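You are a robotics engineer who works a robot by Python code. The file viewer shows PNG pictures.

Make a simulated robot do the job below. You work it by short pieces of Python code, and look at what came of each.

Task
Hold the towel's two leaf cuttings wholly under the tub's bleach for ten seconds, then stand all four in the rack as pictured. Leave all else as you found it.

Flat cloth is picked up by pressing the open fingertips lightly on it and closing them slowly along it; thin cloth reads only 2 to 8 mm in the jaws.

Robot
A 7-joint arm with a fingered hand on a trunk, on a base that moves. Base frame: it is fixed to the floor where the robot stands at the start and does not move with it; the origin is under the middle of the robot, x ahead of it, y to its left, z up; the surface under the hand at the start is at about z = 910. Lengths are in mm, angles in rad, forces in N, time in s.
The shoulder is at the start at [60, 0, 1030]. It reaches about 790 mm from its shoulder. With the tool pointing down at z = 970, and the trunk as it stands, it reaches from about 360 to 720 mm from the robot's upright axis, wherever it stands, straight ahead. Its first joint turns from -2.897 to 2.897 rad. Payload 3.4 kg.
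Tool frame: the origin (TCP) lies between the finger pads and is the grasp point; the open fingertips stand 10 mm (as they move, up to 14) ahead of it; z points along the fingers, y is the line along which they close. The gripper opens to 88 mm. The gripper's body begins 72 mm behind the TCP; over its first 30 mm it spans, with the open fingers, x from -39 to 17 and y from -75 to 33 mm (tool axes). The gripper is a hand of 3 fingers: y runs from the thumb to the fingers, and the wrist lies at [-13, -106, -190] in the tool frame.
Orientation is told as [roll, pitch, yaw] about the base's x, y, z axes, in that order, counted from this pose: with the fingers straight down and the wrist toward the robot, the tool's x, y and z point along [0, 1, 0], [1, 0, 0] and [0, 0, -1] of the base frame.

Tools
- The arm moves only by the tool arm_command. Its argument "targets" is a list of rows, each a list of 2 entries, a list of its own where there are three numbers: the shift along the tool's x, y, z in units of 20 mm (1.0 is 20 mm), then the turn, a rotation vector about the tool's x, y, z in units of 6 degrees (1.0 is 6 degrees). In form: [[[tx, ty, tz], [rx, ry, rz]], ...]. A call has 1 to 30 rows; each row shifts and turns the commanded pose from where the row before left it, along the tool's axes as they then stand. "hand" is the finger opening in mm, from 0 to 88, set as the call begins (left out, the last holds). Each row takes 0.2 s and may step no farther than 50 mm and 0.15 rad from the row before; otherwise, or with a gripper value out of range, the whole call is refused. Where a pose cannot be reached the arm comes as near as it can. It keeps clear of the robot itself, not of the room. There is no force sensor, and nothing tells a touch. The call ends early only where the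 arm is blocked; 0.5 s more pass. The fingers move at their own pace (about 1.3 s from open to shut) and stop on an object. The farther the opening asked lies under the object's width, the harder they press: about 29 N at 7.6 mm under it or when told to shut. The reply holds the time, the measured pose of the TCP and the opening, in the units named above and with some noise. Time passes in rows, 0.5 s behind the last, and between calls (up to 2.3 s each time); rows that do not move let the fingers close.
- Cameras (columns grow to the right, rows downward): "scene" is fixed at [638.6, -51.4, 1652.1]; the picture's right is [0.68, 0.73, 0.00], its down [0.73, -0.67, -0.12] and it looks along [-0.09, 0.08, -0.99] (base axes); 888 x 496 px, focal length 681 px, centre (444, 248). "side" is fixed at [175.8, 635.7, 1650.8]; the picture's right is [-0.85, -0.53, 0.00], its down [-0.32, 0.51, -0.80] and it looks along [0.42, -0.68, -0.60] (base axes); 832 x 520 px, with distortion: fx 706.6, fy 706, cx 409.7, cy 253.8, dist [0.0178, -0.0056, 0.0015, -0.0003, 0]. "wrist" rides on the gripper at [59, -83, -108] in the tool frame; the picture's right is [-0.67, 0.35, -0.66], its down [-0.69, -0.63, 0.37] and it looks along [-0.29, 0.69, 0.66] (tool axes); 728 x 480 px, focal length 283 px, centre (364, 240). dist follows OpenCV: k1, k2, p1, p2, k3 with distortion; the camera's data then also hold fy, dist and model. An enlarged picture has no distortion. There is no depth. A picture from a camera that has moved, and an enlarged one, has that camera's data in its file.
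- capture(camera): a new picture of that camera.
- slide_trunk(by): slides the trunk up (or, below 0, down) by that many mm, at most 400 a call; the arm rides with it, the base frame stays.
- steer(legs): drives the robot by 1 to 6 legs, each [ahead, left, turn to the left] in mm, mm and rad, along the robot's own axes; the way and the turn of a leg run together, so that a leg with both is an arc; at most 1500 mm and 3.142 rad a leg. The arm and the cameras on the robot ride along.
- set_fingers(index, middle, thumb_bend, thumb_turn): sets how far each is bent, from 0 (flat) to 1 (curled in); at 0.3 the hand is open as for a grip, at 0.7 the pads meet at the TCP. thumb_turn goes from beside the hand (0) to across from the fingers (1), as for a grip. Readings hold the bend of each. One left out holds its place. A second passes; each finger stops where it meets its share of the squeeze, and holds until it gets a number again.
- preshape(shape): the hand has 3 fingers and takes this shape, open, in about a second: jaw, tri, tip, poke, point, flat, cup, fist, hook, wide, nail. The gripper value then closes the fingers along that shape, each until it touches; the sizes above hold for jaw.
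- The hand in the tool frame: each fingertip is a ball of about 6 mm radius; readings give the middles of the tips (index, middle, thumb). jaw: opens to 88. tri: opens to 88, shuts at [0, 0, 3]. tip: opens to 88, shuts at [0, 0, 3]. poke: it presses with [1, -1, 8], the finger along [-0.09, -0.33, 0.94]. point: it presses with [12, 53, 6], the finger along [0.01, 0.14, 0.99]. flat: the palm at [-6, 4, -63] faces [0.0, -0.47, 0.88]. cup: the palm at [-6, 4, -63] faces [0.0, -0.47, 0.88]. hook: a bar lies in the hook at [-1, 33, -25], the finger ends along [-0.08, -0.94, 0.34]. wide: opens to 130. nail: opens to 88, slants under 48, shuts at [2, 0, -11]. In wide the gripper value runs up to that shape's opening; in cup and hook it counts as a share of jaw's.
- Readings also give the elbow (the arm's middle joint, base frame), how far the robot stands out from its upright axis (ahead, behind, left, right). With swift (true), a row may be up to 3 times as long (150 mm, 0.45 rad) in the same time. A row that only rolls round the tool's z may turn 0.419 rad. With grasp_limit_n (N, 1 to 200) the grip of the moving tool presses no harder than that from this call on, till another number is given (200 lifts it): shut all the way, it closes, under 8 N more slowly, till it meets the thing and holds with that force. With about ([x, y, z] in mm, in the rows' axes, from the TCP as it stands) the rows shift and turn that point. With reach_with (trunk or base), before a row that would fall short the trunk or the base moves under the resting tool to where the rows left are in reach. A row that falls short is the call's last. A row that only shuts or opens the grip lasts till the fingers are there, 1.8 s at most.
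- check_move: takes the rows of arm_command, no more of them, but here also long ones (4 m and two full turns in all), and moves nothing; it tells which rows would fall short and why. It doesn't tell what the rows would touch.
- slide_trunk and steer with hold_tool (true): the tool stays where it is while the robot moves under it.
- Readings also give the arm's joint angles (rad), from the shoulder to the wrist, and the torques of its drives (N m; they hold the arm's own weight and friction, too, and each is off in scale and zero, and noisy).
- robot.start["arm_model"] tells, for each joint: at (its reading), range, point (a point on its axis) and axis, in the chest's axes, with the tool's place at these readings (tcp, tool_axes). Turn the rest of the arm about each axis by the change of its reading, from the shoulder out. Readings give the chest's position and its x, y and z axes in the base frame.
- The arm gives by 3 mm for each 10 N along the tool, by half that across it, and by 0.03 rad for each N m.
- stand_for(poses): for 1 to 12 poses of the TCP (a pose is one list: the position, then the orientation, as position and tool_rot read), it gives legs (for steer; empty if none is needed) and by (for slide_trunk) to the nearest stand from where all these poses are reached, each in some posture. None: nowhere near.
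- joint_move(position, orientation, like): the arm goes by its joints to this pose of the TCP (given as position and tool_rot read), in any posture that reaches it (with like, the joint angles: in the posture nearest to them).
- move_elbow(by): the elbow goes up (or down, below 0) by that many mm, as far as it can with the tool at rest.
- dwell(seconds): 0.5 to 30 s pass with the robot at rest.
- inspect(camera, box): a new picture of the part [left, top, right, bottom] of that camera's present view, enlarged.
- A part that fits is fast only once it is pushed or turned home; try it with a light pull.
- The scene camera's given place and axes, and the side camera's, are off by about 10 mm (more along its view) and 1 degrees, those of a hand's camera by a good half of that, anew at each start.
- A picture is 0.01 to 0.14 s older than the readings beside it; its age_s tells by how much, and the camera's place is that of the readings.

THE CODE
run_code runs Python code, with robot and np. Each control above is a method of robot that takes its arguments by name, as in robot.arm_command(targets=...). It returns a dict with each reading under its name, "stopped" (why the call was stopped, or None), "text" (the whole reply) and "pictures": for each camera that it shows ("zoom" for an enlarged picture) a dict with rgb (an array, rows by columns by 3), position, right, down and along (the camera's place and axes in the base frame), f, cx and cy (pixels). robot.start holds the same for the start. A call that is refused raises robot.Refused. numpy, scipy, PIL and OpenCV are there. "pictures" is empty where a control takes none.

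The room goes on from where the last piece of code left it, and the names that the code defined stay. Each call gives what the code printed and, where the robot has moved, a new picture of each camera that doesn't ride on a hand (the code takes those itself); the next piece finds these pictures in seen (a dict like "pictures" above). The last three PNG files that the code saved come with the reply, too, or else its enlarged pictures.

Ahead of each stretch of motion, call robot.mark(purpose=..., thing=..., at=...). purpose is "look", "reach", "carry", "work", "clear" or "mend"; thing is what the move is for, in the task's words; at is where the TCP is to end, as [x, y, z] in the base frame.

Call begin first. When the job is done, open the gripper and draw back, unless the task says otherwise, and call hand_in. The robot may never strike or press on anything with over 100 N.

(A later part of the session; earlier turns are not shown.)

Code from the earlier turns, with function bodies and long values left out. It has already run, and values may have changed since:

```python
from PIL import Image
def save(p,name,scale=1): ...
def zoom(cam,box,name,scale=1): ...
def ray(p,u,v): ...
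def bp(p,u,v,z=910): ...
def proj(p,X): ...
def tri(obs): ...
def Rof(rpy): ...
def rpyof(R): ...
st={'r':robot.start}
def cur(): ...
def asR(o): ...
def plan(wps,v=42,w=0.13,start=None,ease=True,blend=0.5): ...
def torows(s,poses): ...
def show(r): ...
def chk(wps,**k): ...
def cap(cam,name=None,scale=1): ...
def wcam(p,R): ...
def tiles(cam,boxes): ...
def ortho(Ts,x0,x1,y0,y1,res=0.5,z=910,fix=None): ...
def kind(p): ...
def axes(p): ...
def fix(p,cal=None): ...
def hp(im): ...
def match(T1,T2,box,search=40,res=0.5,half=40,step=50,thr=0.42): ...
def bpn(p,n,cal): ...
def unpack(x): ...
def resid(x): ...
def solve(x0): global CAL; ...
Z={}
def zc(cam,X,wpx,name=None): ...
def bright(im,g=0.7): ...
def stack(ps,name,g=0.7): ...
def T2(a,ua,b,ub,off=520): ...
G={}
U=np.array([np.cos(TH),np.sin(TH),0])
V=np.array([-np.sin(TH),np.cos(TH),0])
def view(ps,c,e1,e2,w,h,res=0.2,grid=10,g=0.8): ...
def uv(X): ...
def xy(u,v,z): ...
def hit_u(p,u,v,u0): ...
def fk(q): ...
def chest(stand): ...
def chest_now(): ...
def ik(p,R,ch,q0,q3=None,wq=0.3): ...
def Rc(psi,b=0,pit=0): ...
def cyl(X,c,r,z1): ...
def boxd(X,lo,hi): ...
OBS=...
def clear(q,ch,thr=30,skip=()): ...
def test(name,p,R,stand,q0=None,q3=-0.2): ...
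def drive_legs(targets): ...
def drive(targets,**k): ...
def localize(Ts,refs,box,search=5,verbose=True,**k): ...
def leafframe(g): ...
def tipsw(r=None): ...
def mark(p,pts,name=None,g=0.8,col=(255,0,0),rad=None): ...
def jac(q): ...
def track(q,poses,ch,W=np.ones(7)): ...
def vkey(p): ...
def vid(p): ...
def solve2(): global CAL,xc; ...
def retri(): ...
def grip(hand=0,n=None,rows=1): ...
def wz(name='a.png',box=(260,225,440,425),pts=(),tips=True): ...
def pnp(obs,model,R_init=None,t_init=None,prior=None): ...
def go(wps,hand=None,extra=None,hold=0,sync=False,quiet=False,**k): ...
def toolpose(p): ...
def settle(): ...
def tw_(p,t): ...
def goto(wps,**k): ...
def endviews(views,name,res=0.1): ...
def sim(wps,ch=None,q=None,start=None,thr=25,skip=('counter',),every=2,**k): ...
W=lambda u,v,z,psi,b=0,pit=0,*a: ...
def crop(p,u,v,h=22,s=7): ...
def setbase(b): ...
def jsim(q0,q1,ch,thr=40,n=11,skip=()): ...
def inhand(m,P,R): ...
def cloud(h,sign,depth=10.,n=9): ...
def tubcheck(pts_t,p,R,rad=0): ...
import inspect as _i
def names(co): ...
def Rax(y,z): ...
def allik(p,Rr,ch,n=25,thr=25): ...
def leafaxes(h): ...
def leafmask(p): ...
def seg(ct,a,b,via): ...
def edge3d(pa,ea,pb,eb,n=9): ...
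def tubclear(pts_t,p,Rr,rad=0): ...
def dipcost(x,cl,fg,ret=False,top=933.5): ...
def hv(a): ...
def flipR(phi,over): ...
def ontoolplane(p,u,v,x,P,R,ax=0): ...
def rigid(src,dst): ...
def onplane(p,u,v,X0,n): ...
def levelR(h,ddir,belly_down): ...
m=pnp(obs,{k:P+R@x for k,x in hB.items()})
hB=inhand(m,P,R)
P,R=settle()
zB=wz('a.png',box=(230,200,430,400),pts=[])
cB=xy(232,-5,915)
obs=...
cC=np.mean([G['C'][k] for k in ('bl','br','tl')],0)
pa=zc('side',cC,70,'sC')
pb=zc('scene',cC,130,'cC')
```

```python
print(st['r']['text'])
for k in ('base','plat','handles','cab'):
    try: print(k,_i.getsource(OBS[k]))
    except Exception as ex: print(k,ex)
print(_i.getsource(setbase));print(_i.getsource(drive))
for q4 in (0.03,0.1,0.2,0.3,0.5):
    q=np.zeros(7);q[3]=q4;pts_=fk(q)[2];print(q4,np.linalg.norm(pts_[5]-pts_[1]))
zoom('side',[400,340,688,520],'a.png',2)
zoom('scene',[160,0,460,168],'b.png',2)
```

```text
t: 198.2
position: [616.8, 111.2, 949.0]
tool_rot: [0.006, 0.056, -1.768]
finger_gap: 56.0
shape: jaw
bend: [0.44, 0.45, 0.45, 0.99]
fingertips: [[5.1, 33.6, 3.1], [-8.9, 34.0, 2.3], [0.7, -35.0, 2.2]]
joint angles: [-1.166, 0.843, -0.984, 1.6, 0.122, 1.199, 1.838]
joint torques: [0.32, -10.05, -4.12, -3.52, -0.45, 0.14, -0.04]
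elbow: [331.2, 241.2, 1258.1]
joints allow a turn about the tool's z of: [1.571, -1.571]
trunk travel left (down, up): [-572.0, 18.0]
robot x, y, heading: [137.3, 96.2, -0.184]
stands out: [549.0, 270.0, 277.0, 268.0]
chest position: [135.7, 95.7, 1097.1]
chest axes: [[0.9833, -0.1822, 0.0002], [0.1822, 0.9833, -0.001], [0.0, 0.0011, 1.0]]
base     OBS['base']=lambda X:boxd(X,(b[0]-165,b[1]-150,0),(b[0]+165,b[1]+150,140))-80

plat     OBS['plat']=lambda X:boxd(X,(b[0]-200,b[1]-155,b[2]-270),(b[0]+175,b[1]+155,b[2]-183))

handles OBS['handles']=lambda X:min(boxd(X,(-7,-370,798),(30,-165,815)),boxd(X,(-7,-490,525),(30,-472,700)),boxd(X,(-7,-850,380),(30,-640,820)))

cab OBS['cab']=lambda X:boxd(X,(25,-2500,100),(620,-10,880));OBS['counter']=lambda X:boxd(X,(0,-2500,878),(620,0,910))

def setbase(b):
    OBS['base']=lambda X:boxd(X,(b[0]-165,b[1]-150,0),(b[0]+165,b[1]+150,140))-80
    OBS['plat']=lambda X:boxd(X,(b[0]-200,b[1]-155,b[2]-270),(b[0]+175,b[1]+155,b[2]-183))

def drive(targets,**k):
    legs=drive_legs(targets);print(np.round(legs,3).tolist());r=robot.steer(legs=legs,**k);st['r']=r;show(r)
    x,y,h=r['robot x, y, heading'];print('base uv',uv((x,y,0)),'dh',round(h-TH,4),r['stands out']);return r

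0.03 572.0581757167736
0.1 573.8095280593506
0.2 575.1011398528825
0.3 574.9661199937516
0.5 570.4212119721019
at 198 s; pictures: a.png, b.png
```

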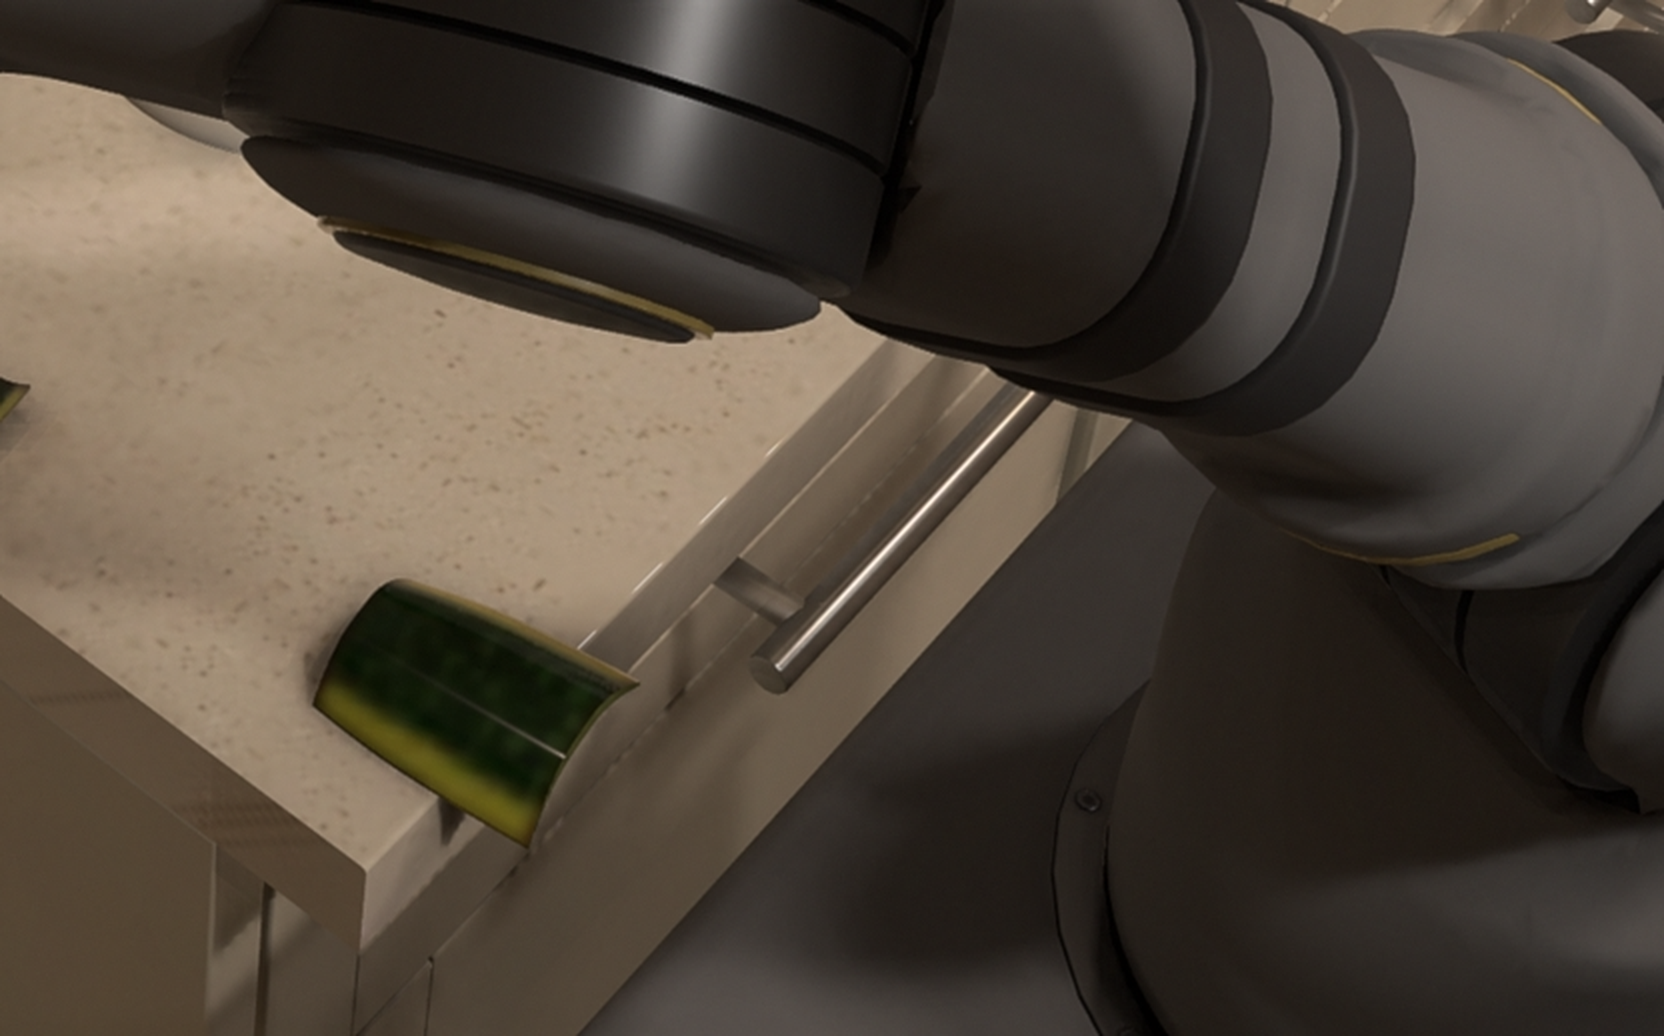

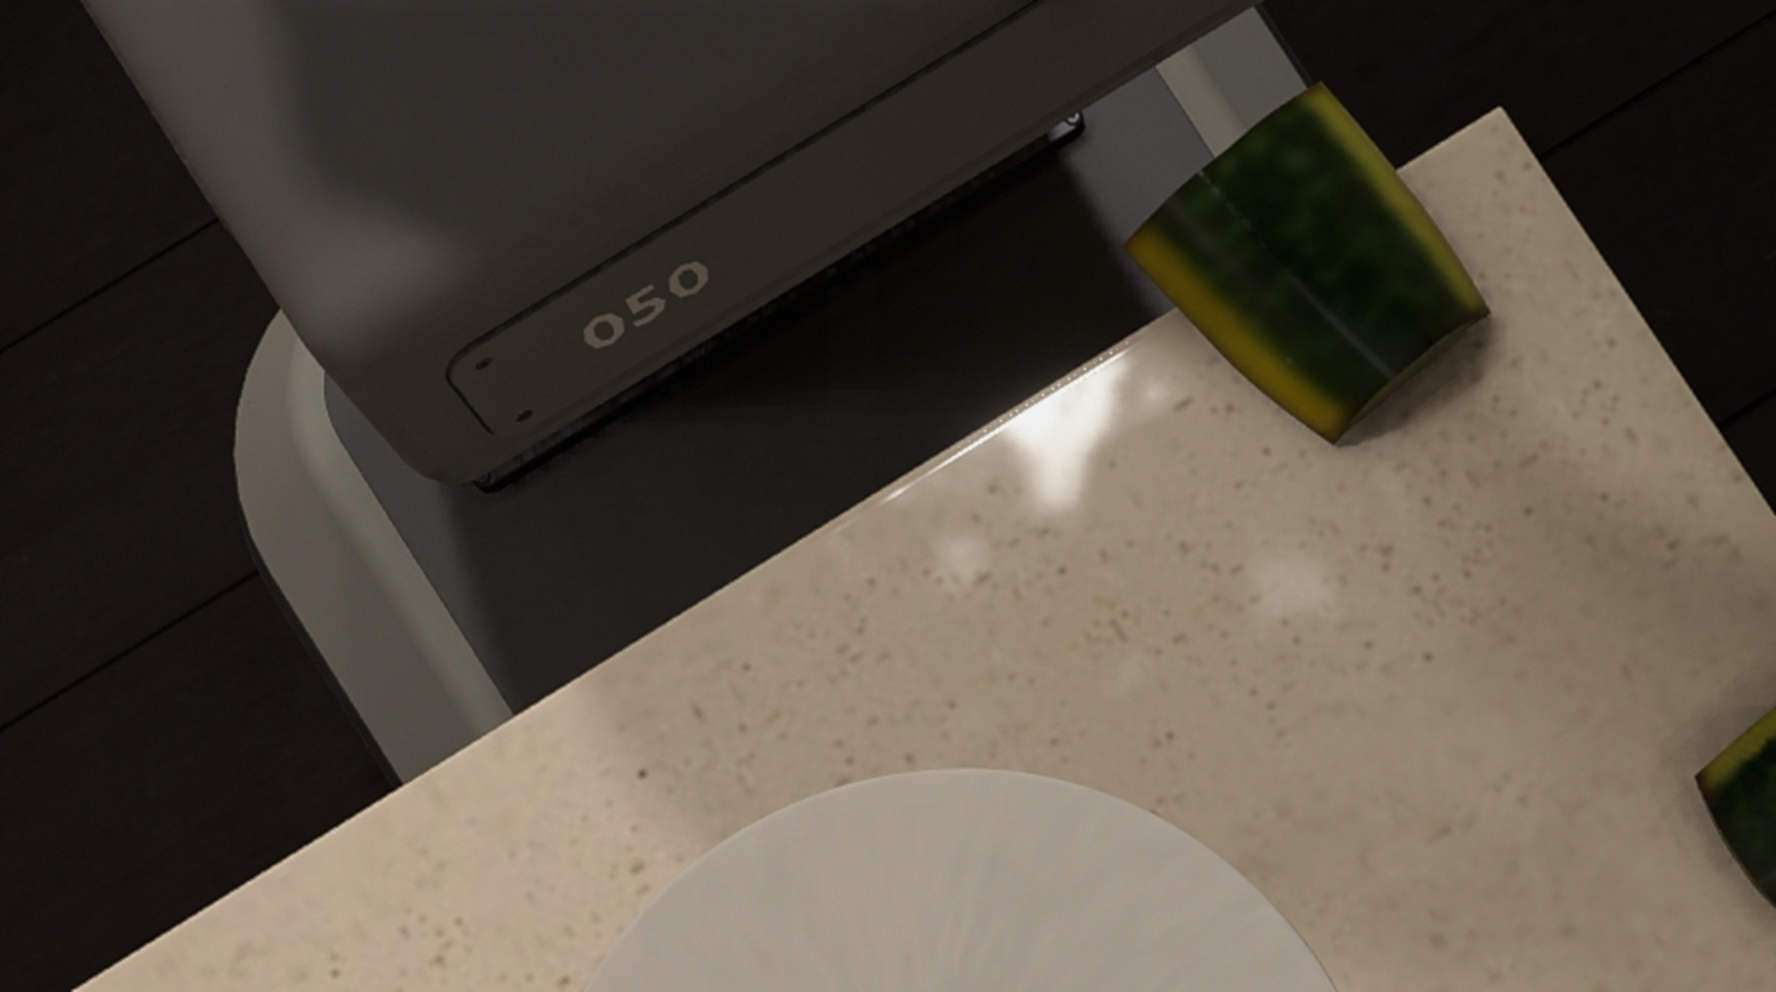

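```python
robot.mark(purpose='reach',thing='pointed leaf cutting',at=[float(x) for x in xy(537,-74,915)])
r=robot.preshape(shape='nail');st['r']=r;show(r);print(r['fingertips'],r['bend'])
RC=Rc(-17,0,14)
P,R=settle()
w=[W(300,-35,975,-70,6,4,40),W(440,-62,990,-30,3,14,42),(xy(520,-72,975),RC,36),(xy(535,-74,950),RC,20)]
sim(w,every=3,thr=20)
print(chk(w))
```

```text
t 199.1 pos [616.9, 111.2, 949.1] rot [0.006, 0.056, -1.768] gap 83.0 stopped None 
 q [-1.166, 0.843, -0.984, 1.6, 0.122, 1.201, 1.838] elbow [331.2, 241.2, 1258.1] base [137.3, 96.2, -0.184] trunk [-572.0, 18.0]
[[0.6, 50.3, 1.8], [-8.3, -2.3, -36.1], [-0.5, -50.1, 1.2]] [0.3, 0.9, 0.33, 0.97]
0 [-1.17, 0.84, -0.99, 1.6, 0.1, 1.16, 1.81] e0 [ -69.   67. 1256.] [ 223.   86. 1145.] {}
3 [-1.13, 0.84, -1.02, 1.59, -0.04, 0.89, 1.6] e0 [ -62.   61. 1258.] [ 233.   64. 1154.] {}
6 [-0.94, 0.86, -0.93, 1.48, -0.11, 0.62, 1.32] e0 [ -30.   42. 1251.] [ 266.   32. 1150.] {}
9 [-0.62, 0.91, -0.69, 1.25, -0.14, 0.41, 0.95] e0 [  17.   -2. 1236.] [ 316.  -13. 1145.] {}
12 [-0.26, 1.24, -0.41, 0.6, -0.09, 0.54, 0.63] e0 [  75.  -61. 1153.] [ 385.  -42. 1116.] {}
13 [-0.23, 1.3, -0.41, 0.5, -0.09, 0.57, 0.63] e0 [  79.  -66. 1137.] [ 389.  -43. 1109.] {}
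rows 14 maxerr 0.0 max dq [0.17 0.13 0.14 0.26 0.05 0.1  0.16] worst {} end [-0.23, 1.3, -0.41, 0.5, -0.09, 0.57, 0.63]
14 every row is in reach
fingertips at the last pose, as now bent (base frame): [[945.0, -29.0, 959.0], [888.0, -9.0, 984.0], [859.0, 16.0, 937.0]]
{'stopped': None, 'text': 'every row is in reach\nfingertips at the last pose, as now bent (base frame): [[945.0, -29.0, 959.0], [888.0, -9.0, 984.0], [859.0, 16.0, 937.0]]', 'every row is in reach': '', 'fingertips at the last pose, as now bent (base frame)': [[945.0, -29.0, 959.0], [888.0, -9.0, 984.0], [859.0, 16.0, 937.0]], 'pictures': {}}
at 199 s; pictures: scene, side
```

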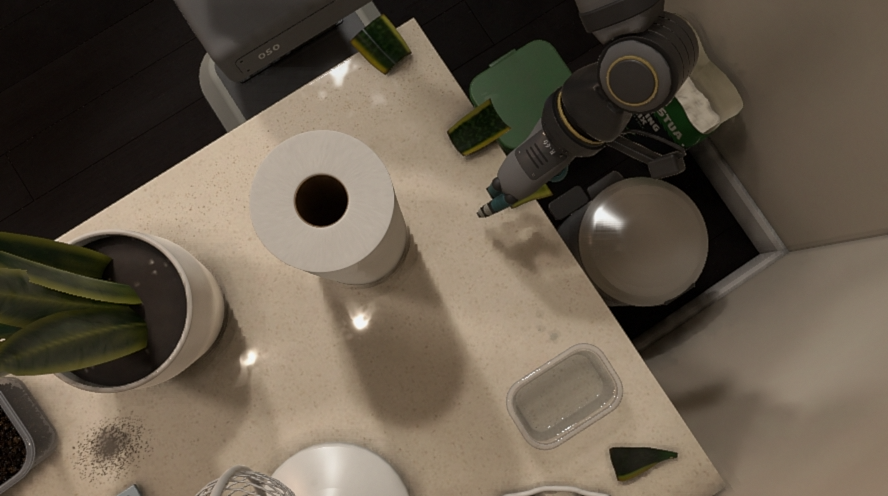

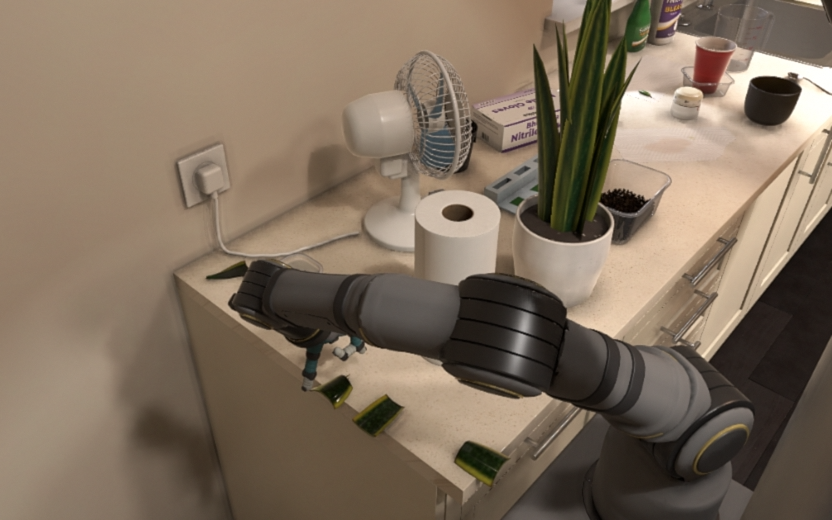

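```python
r=goto(w,hand=42)
print(r['fingertips'],r['bend'])
P,R=settle()
zC=wz('a.png',box=(220,200,440,420),pts=list(G['C'].values()))
stack([zc('side',P-[0,0,8],80,'sC2'),zc('scene',P-[0,0,8],130,'cC2')],'b.png')
```

```text
t 203.3 stopped None gap 42.1 q [-0.223, 1.319, -0.407, 0.463, -0.082, 0.595, 0.63] 
 uv [534.94 -74.83 949.78] err [-0.06 -0.83 -0.22] rot err [ 0.18  0.38 -0.21] elbow [  82.  -65. 1134.] 
 tips [[557.6, -80.9, 965.0], [520.4, -79.1, 988.6], [506.4, -65.5, 954.3]] tq [-0.18, -15.43, -1.62, -4.6, -0.22, -0.52, 0.05]
[[0.9, 26.4, -9.3], [-8.4, -3.1, -40.7], [0.5, -28.1, -11.4]] [0.59, 0.93, 0.38, 1.0]
at 203 s; pictures: scene, side, a.png, b.png
```

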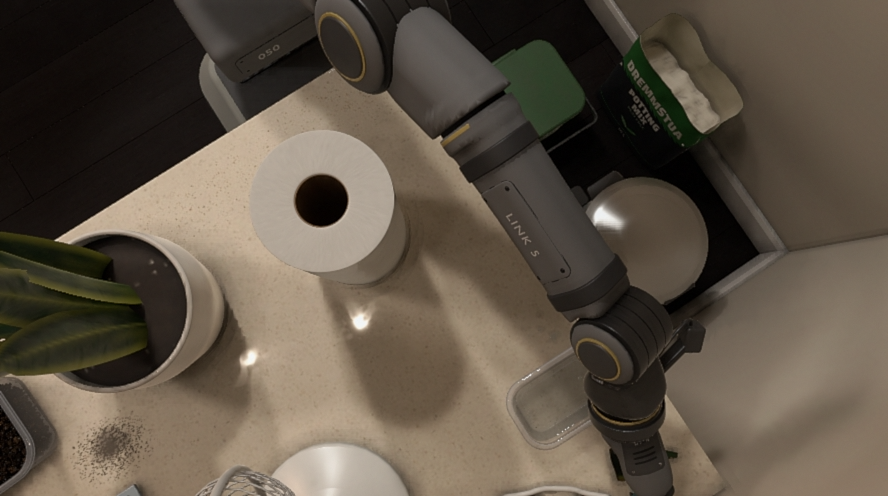

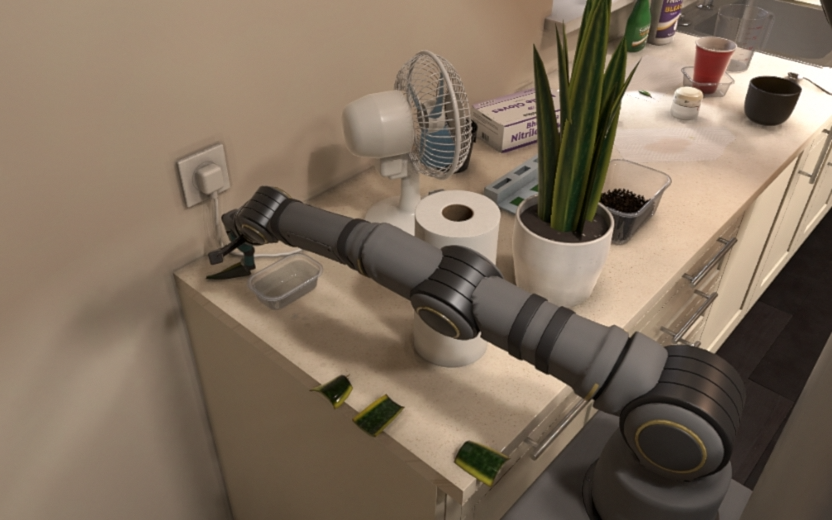

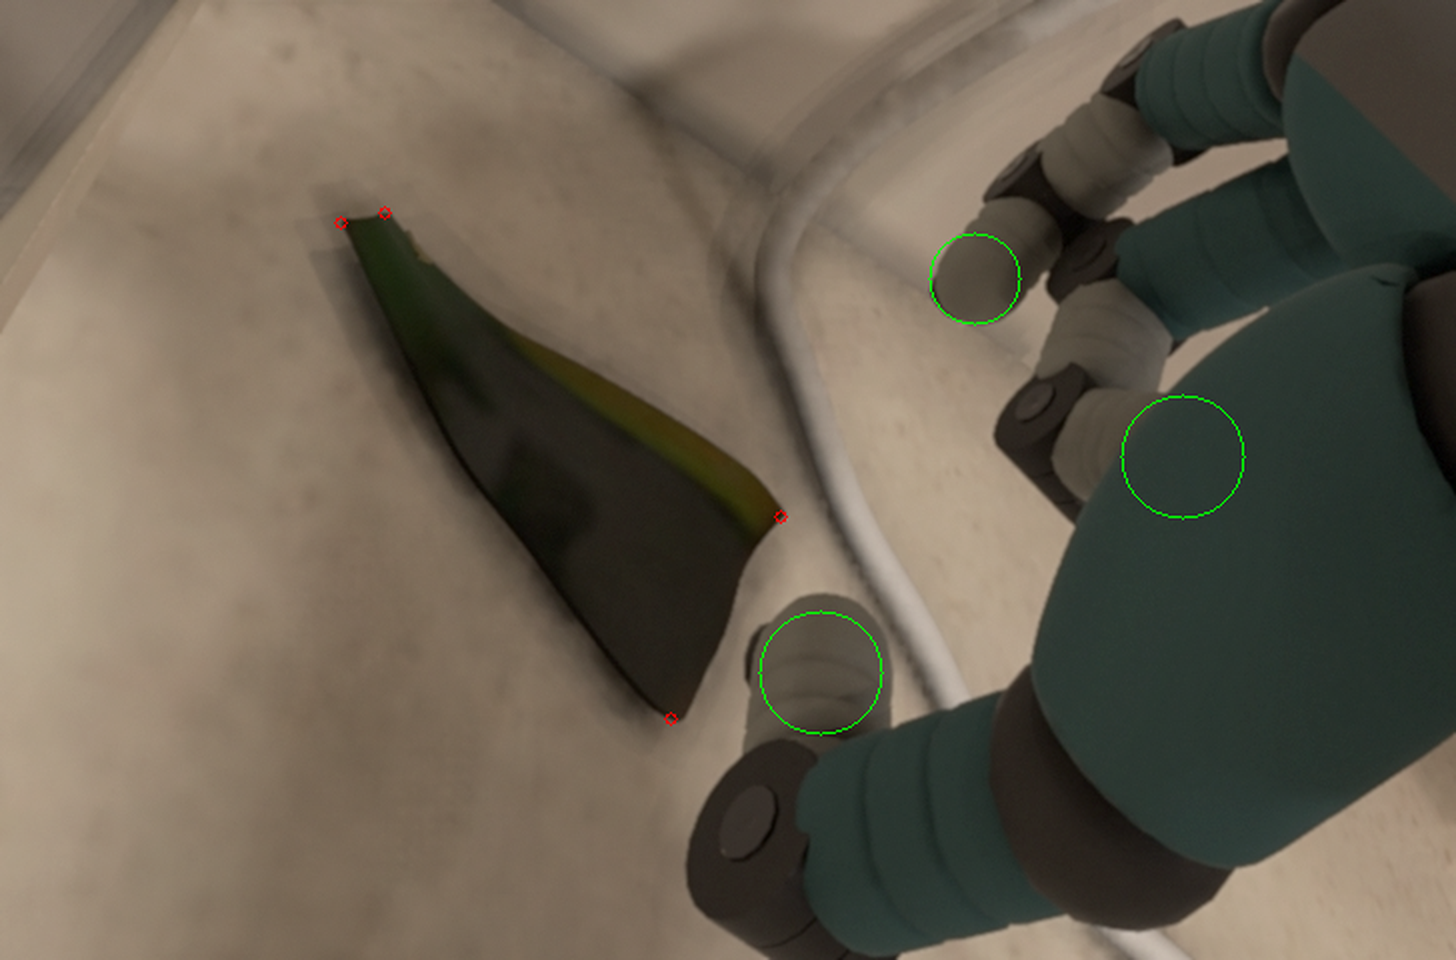

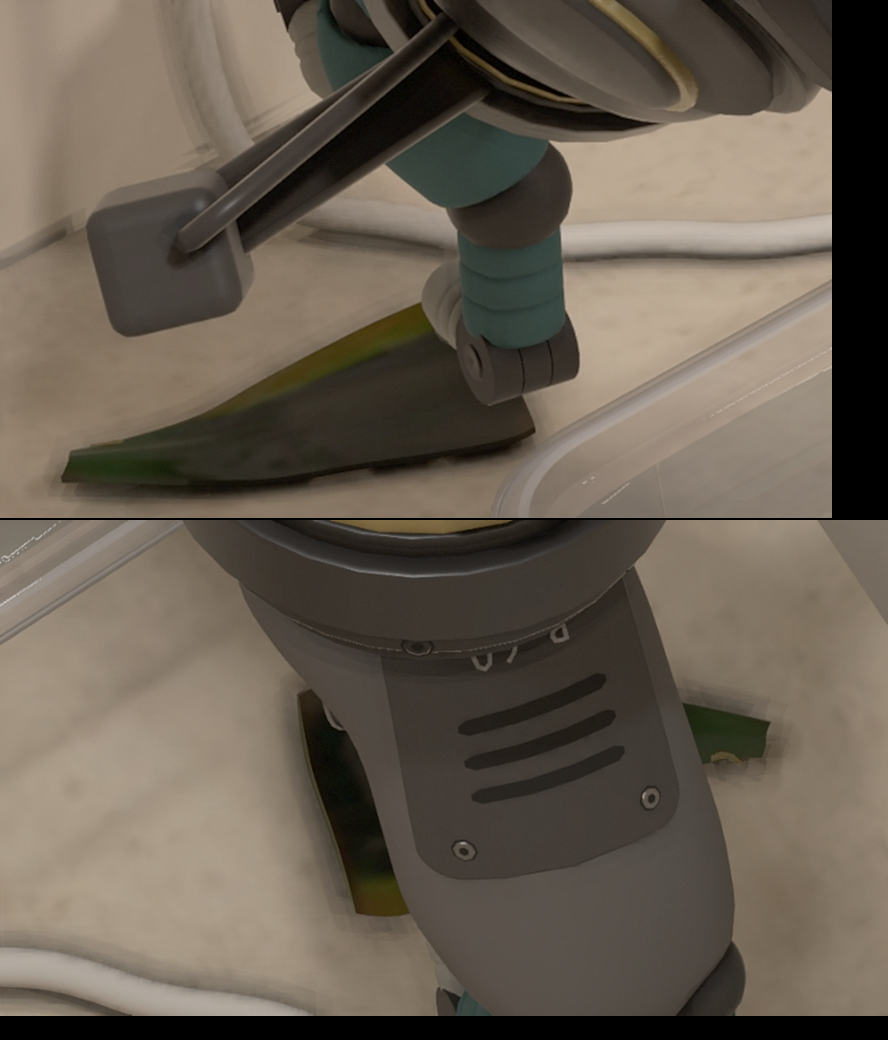

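```python
print('tIP',ontoolplane(zC,374,411,9,P,R),'side',ontoolplane(Z['sC2'],473,357,9,P,R))
print('iDIP',ontoolplane(zC,510,86,8,P,R),'iPIP',ontoolplane(zC,565,30,9,P,R))
print('tMCP ball',ontoolplane(Z['sC2'],510,195,0,P,R))
print('nail corner',ontoolplane(zC,378,314,4,P,R),ontoolplane(zC,374,340,4,P,R))
z2=wz('a.png',box=(305,305,395,385),pts=[],tips=False)
# C's edges from the clear views
sC=Z['sC'];cC_=Z['cC']
def poly(p): p=np.array(p,float);t=np.linspace(0,len(p)-1,300);return np.c_[np.interp(t,range(len(p)),p[:,0]),np.interp(t,range(len(p)),p[:,1])]
sFar=poly([(543,137),(505,142),(470,156),(400,188),(330,224),(250,269),(200,289),(150,304),(85,318)])
cFar=poly([(325,394),(370,396),(420,383),(490,349),(550,313),(600,277),(660,250),(700,241),(733,238)])
sNear=poly([(615,296),(570,316),(530,324),(450,334),(380,346),(310,357),(230,358),(150,355),(76,352)])
cNear=poly([(267,175),(300,162),(350,160),(430,162),(520,162),(580,170),(640,180),(690,191),(738,202)])
eF=edge3d(cC_,cFar,sC,sFar,13);eN=edge3d(cC_,cNear,sC,sNear,13)
print(np.array([uv(x) for x in eF]).round(1));print(np.array([uv(x) for x in eN]).round(1))
```

```text
tIP [  9.   -47.25 -23.6 ] side [  9.   -55.41 -31.4 ]
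iDIP [  8.    33.37 -20.74] iPIP [  9.    45.47 -35.2 ]
tMCP ball [  0.   -50.68 -59.48]
nail corner [  4.   -24.57  -2.84] [  4.   -30.57  -5.79]
[[549.2 -92.8 917.2]
 [551.9 -89.1 917.1]
 [554.5 -84.6 916. ]
 [556.8 -79.3 914.7]
 [558.2 -71.3 914. ]
 [559.2 -63.5 913.5]
 [559.8 -56.  913.1]
 [559.7 -49.5 913. ]
 [559.9 -43.  913.8]
 [560.8 -36.3 914.7]
 [562.3 -32.2 914.8]
 [563.8 -28.7 915. ]
 [565.4 -25.7 915.2]]
[[518.5 -81.  911.8]
 [519.4 -77.5 911.5]
 [521.2 -73.3 910.9]
 [524.  -68.8 910.8]
 [528.6 -61.9 911. ]
 [533.8 -54.4 910.6]
 [539.  -46.5 910.5]
 [543.1 -41.6 910.7]
 [547.2 -36.9 911.2]
 [551.2 -32.3 912. ]
 [554.9 -28.6 912.4]
 [558.5 -25.  912.9]
 [562.  -21.5 913.4]]
at 203 s; pictures: a.png
```

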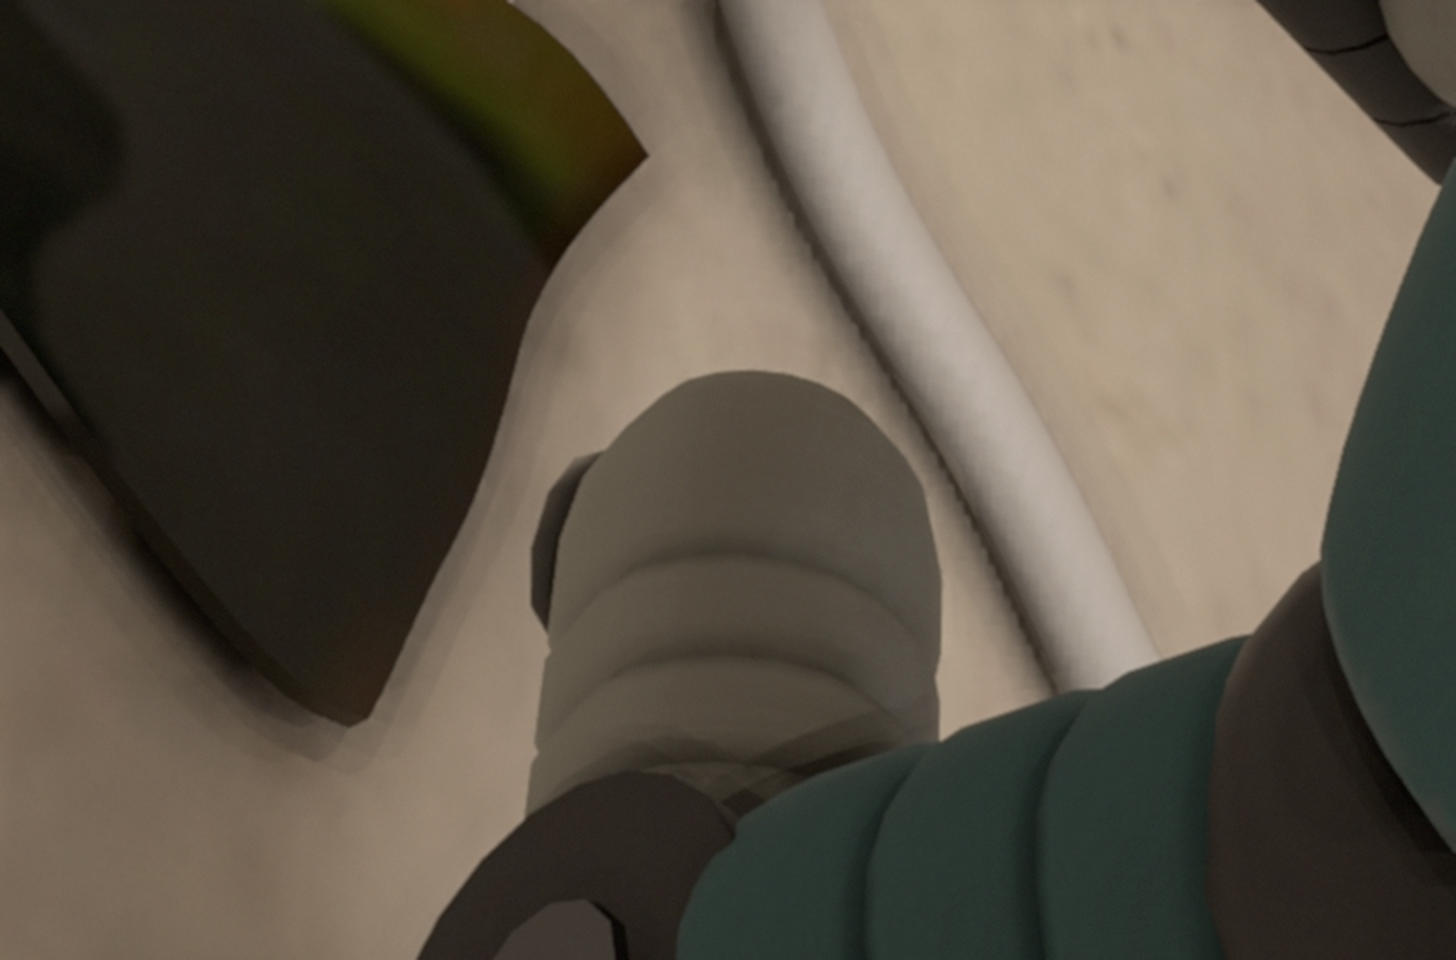

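```python
def poseC(psi,b,pit,s=0.0,nz=-2.7):
    Rr=Rc(psi,b,pit);near=xy(519.6,-77.2,910)+s*hv(65);far=xy(552,-89,910)+s*hv(65)
    mid=(near+far)/2;p=mid-Rr@np.array([0,0,nz]);p[2]=910-(Rr@np.array([0,-17.5,nz]))[2];return p,Rr
b0=uv((*st['r']['robot x, y, heading'][:2],0));print(b0,uv(st['r']['chest position']))
for psi,b,pit in [(-20,6,9),(-20,3,9),(-15,3,9),(-15,0,9),(-20,0,12),(-22,8,8),(-18,4,8)]:
    p,Rr=poseC(psi,b,pit);wr=uv(p+Rr@np.array([-13,-106,-190.]))
    out=[]
    for d in (0,4,8,12):
        ch=chest_now();ch=(ch[0]+d*U,ch[1]);q,e=ik(p,Rr,ch,np.array(st['r']['joint angles']),-0.6);out.append((d,round(e,1),round(q[3],2)))
    print(psi,b,pit,uv(p),wr.round(),out,clear(q,ch,25,('counter','tub'))[0])
```

```text
[-235.97 -111.02    0.  ] [-238.07 -112.32 1097.1 ]
-20 6 9 [536.29 -82.98 910.07] [ 399.  -66. 1079.] [(0, np.float64(3.2), np.float64(0.24)), (4, np.float64(0.1), np.float64(0.24)), (8, np.float64(0.0), np.float64(0.47)), (12, np.float64(0.0), np.float64(0.57))] {'roll': (21, 'fore')}
-20 3 9 [536.24 -83.11 910.07] [ 402.  -58. 1080.] [(0, np.float64(6.0), np.float64(0.24)), (4, np.float64(2.9), np.float64(0.24)), (8, np.float64(0.0), np.float64(0.29)), (12, np.float64(0.0), np.float64(0.48))] {'roll': (21, 'fore')}
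-15 3 9 [536.24 -83.07 910.07] [ 401.  -69. 1080.] [(0, np.float64(3.9), np.float64(0.24)), (4, np.float64(0.8), np.float64(0.24)), (8, np.float64(0.0), np.float64(0.44)), (12, np.float64(0.0), np.float64(0.55))] {'roll': (18, 'fore')}
-15 0 9 [536.21 -83.21 910.07] [ 403.  -61. 1081.] [(0, np.float64(6.1), np.float64(0.24)), (4, np.float64(3.1), np.float64(0.24)), (8, np.float64(0.0), np.float64(0.25)), (12, np.float64(0.0), np.float64(0.48))] {'roll': (18, 'fore')}
-20 0 12 [536.33 -83.29 911.  ] [ 397.  -47. 1075.] [(0, np.float64(3.2), np.float64(0.24)), (4, np.float64(0.1), np.float64(0.24)), (8, np.float64(0.0), np.float64(0.47)), (12, np.float64(0.0), np.float64(0.57))] {}
-22 8 8 [536.29 -82.9  909.76] [ 401.  -68. 1080.] [(0, np.float64(3.9), np.float64(0.24)), (4, np.float64(0.9), np.float64(0.24)), (8, np.float64(0.0), np.float64(0.44)), (12, np.float64(0.0), np.float64(0.55))] {'roll': (19, 'fore')}
-18 4 8 [536.22 -83.04 909.76] [ 403.  -66. 1082.] [(0, np.float64(6.1), np.float64(0.24)), (4, np.float64(3.1), np.float64(0.24)), (8, np.float64(0.1), np.float64(0.24)), (12, np.float64(0.0), np.float64(0.47))] {'roll': (15, 'fore')}
at 203 s; pictures: none, as the robot has not moved
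```

```python
r=robot.steer(legs=[[8,0,0]]);st['r']=r;show(r);print(r['stopped'],uv((*r['robot x, y, heading'][:2],0)),uv(r['chest position']))
st['cmd']=None
P,R=settle();print(uv(P))
pC,RC=poseC(-18,4,9)
print(chk([(pC+[0,0,12],RC,12),(pC,RC,6)])['text'])
zC=wz('a.png',box=(220,200,440,420),pts=list(G['C'].values()))
```

```text
t 204.2 pos [908.9, -8.1, 948.6] rot [-0.003, -0.239, -0.481] gap 42.1 stopped None 
 q [-0.223, 1.318, -0.407, 0.464, -0.082, 0.595, 0.63] elbow [462.7, 82.2, 1131.3] base [143.4, 92.0, -0.185] trunk [-571.0, 19.0]
None [-229.22 -114.06    0.  ] [-228.55 -111.6  1097.5 ]
[541.99 -75.26 949.49]
6 every row is in reach
fingertips at the last pose, as now bent (base frame): [[925.0, -26.0, 924.0], [889.0, -20.0, 948.0], [876.0, -1.0, 917.0]]
every row is in reach
fingertips at the last pose, as now bent (base frame): [[925.0, -26.0, 924.0], [889.0, -20.0, 948.0], [876.0, -1.0, 917.0]]
at 204 s; pictures: scene, side, a.png
```

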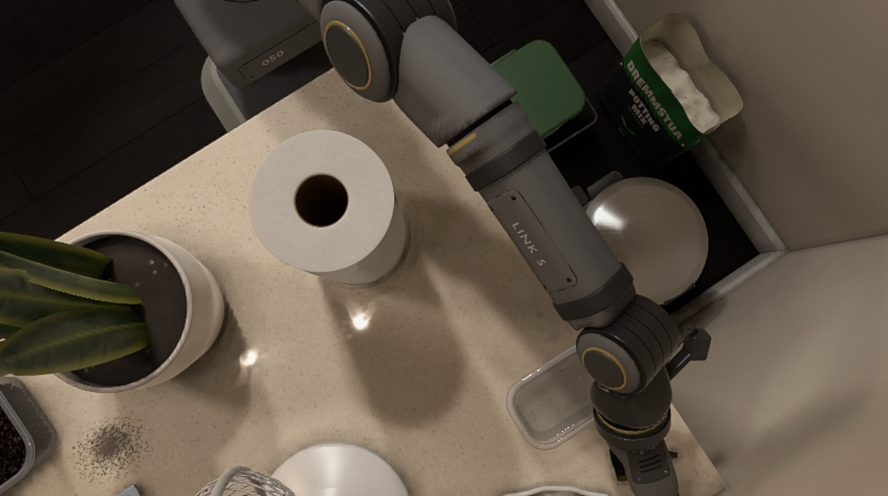

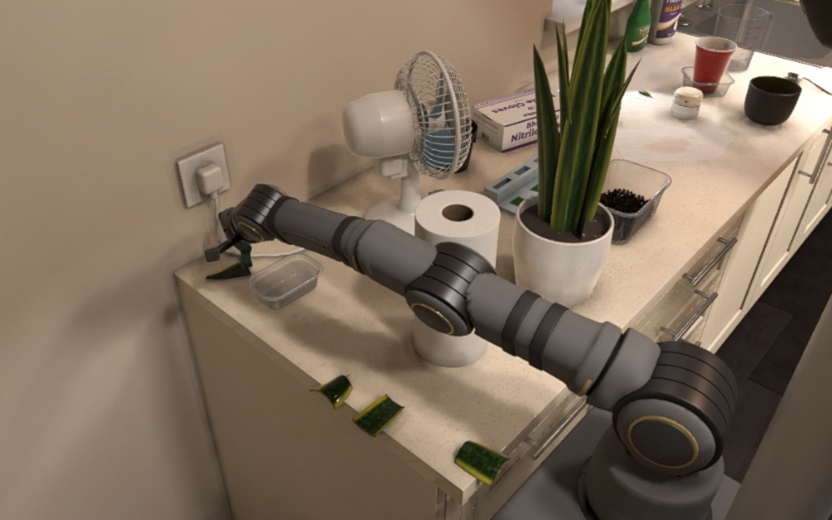

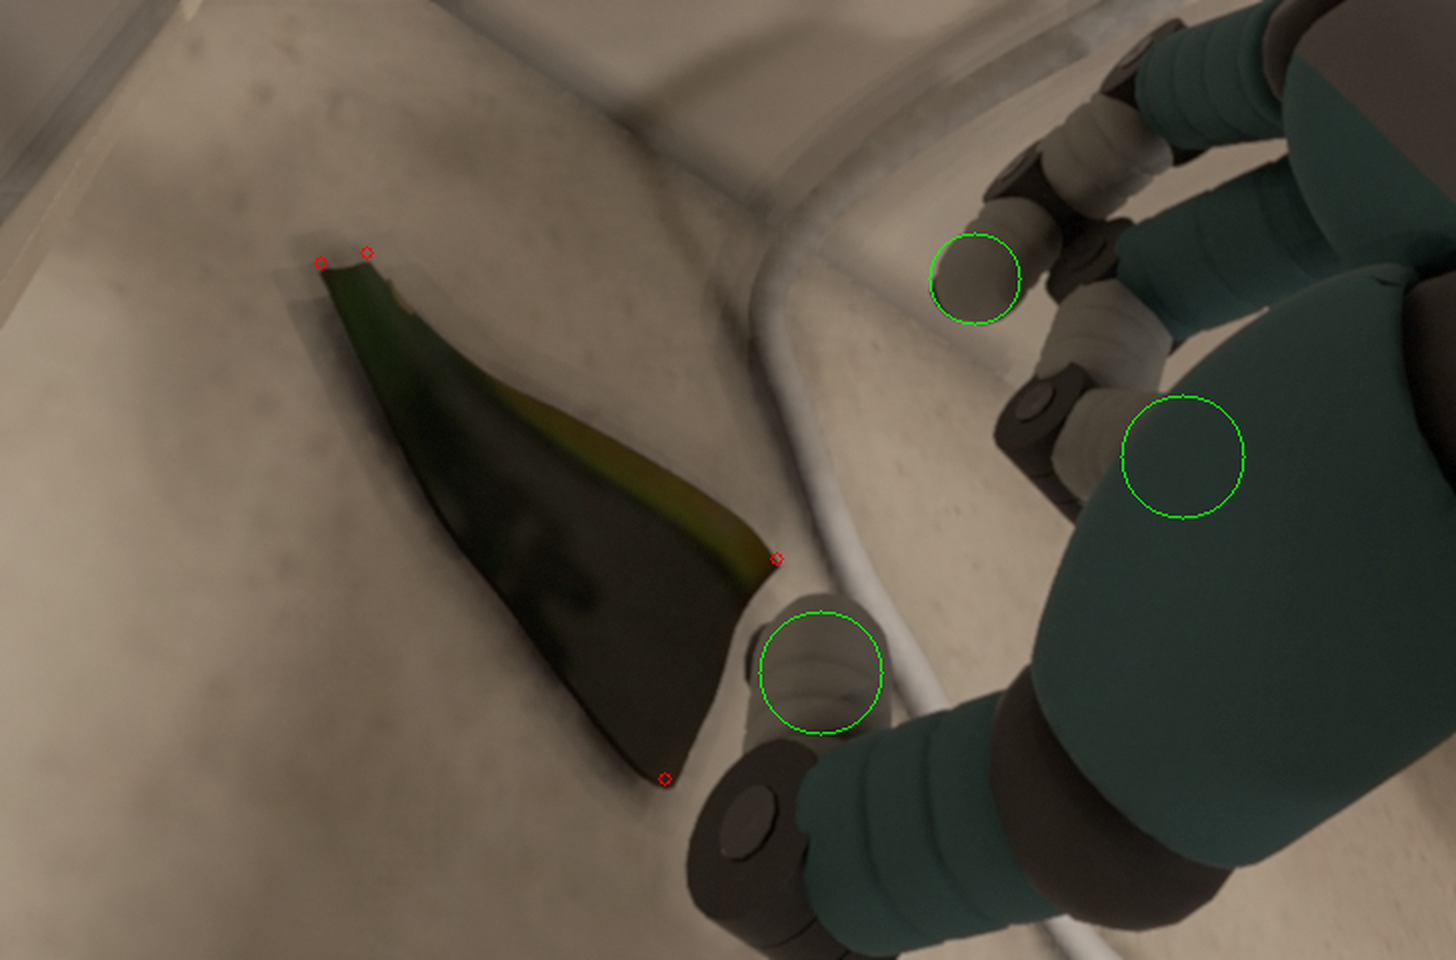

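```python
pC2=pC+1.5*hv(-18)
print(chk([(pC2+[0,0,9],RC,12),(pC2,RC,6)])['text'])
r=goto([(pC2+[0,0,26],RC,14),(pC2+[0,0,9],RC,10)],hand=38)
print(r['fingertips'],r['bend'])
P,R=settle()
zC=wz('a.png',box=(260,230,420,400),pts=list(G['C'].values()))
stack([zc('side',P+[0,0,5],80,'sC2'),zc('scene',P-25*U,130,'cC2')],'b.png')
```

```text
6 every row is in reach
fingertips at the last pose, as now bent (base frame): [[926.0, -27.0, 924.0], [891.0, -20.0, 948.0], [878.0, -2.0, 917.0]]
every row is in reach
fingertips at the last pose, as now bent (base frame): [[926.0, -27.0, 924.0], [891.0, -20.0, 948.0], [878.0, -2.0, 917.0]]
t 205.4 stopped None gap 39.1 q [-0.14, 1.422, -0.318, 0.319, -0.019, 0.66, 0.567] 
 uv [539.04 -82.95 918.86] err [ 1.36  0.57 -0.21] rot err [-0.01  0.09  0.07] elbow [  89.  -88. 1106.] 
 tips [[561.0, -89.7, 932.9], [527.2, -89.0, 957.6], [513.2, -74.8, 926.9]] tq [0.1, -14.65, -0.83, -4.65, -0.15, -0.58, 0.0]
[[1.3, 24.9, -10.2], [-6.7, -3.2, -40.3], [0.4, -25.5, -12.1]] [0.61, 0.93, 0.39, 1.0]
at 205 s; pictures: scene, side, a.png, b.png
```

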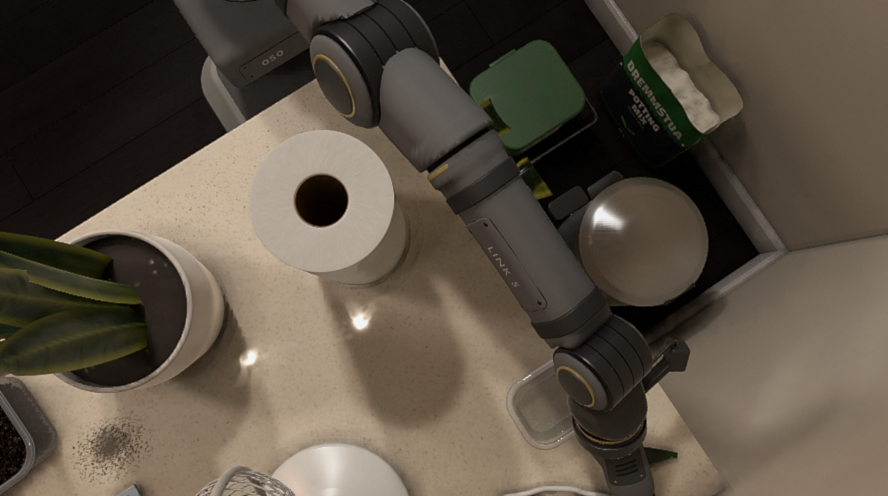

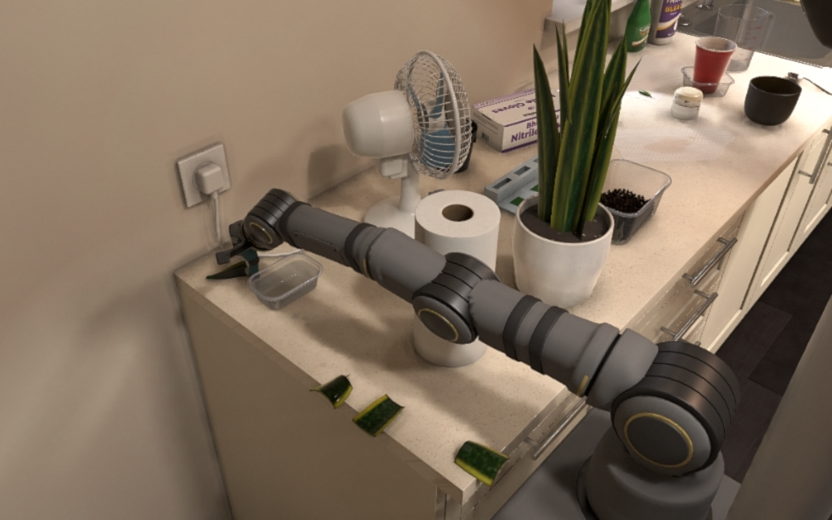

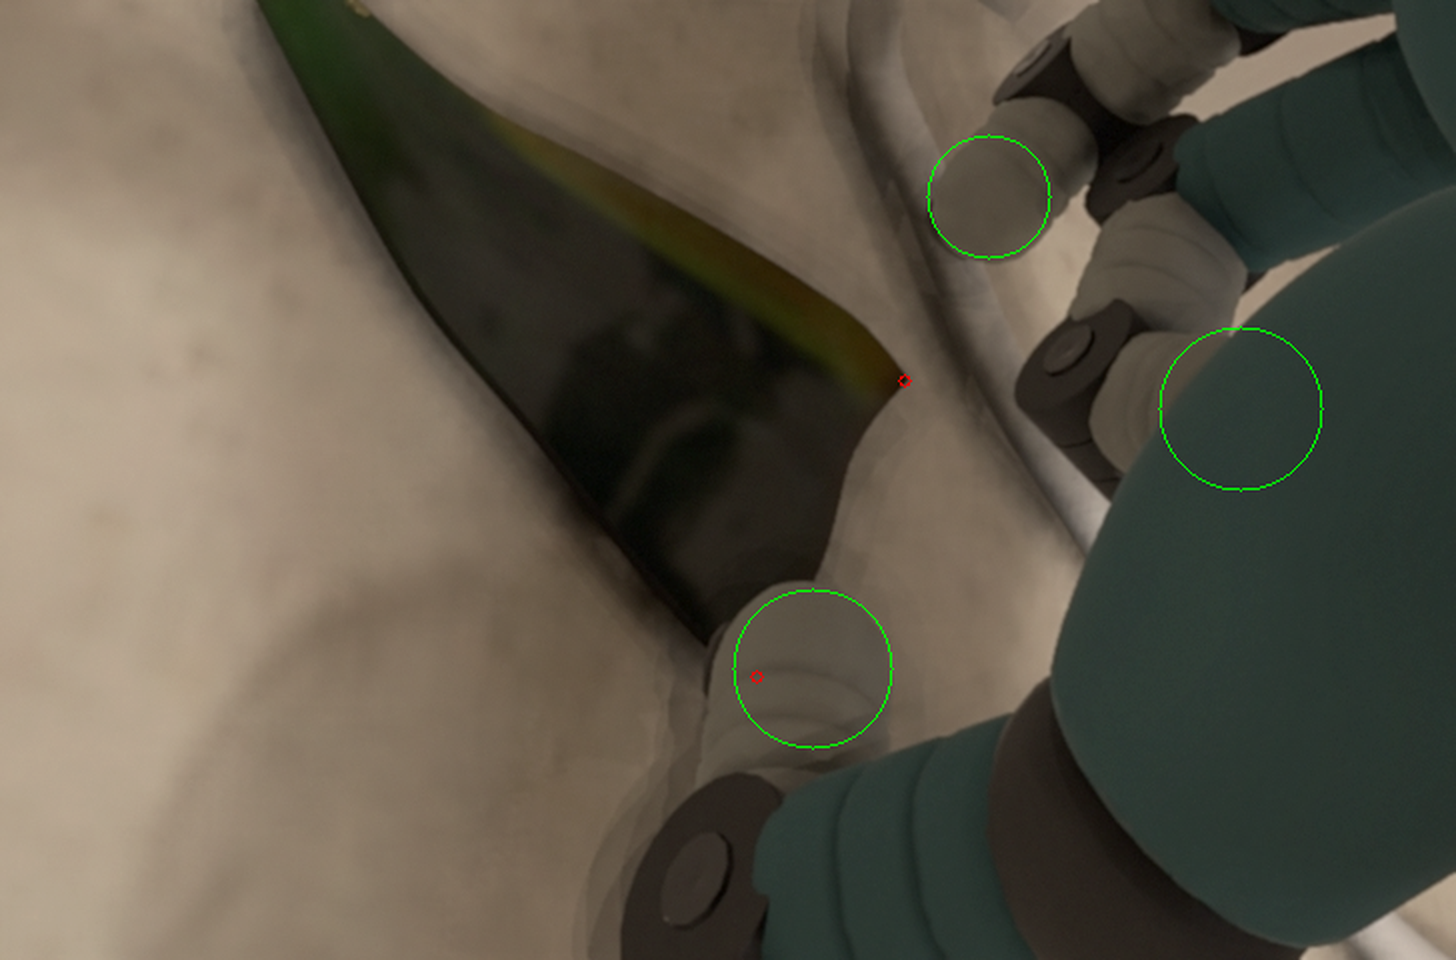

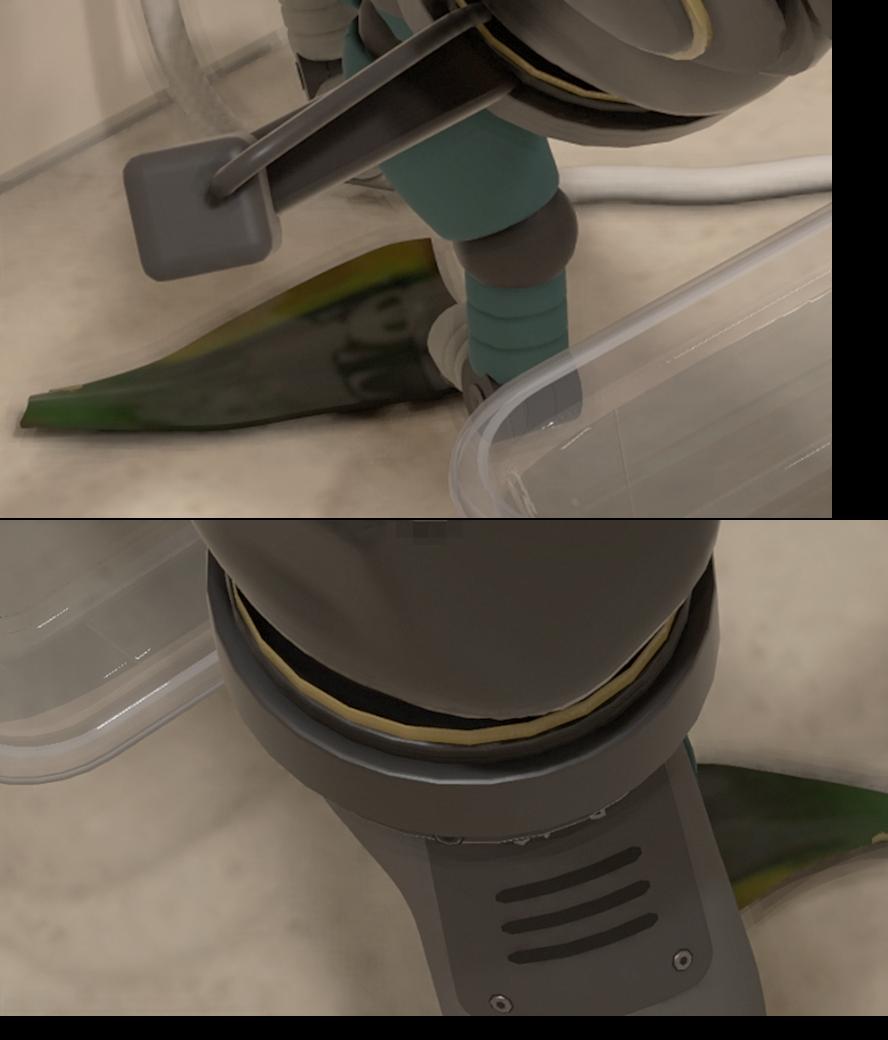

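```python
r=goto([(P+[0,0,-9.3]-1.2*U+0.8*V,R,5)])
print(r['fingertips'],r['bend'])
P,R=settle()
zC=wz('a.png',box=(260,230,420,400),pts=list(G['C'].values()))
stack([zc('side',P+[0,0,5],60,'sC2'),zc('scene',P-25*U,130,'cC2')],'b.png')
```

```text
t 206.5 stopped None gap 39.1 q [-0.155, 1.4, -0.323, 0.391, -0.023, 0.614, 0.578] 
 uv [537.57 -83.15 910.26] err [-0.27 -1.    0.7 ] rot err [-0.05 -0.02 -0.14] elbow [  89.  -82. 1110.] 
 tips [[559.5, -90.0, 924.3], [525.7, -89.1, 949.0], [511.8, -74.9, 918.2]] tq [0.13, -15.55, -0.78, -4.81, -0.09, -0.57, -0.03]
[[1.3, 24.9, -10.2], [-6.7, -3.2, -40.3], [0.4, -25.5, -12.1]] [0.61, 0.93, 0.39, 1.0]
at 206 s; pictures: scene, side, a.png, b.png
```

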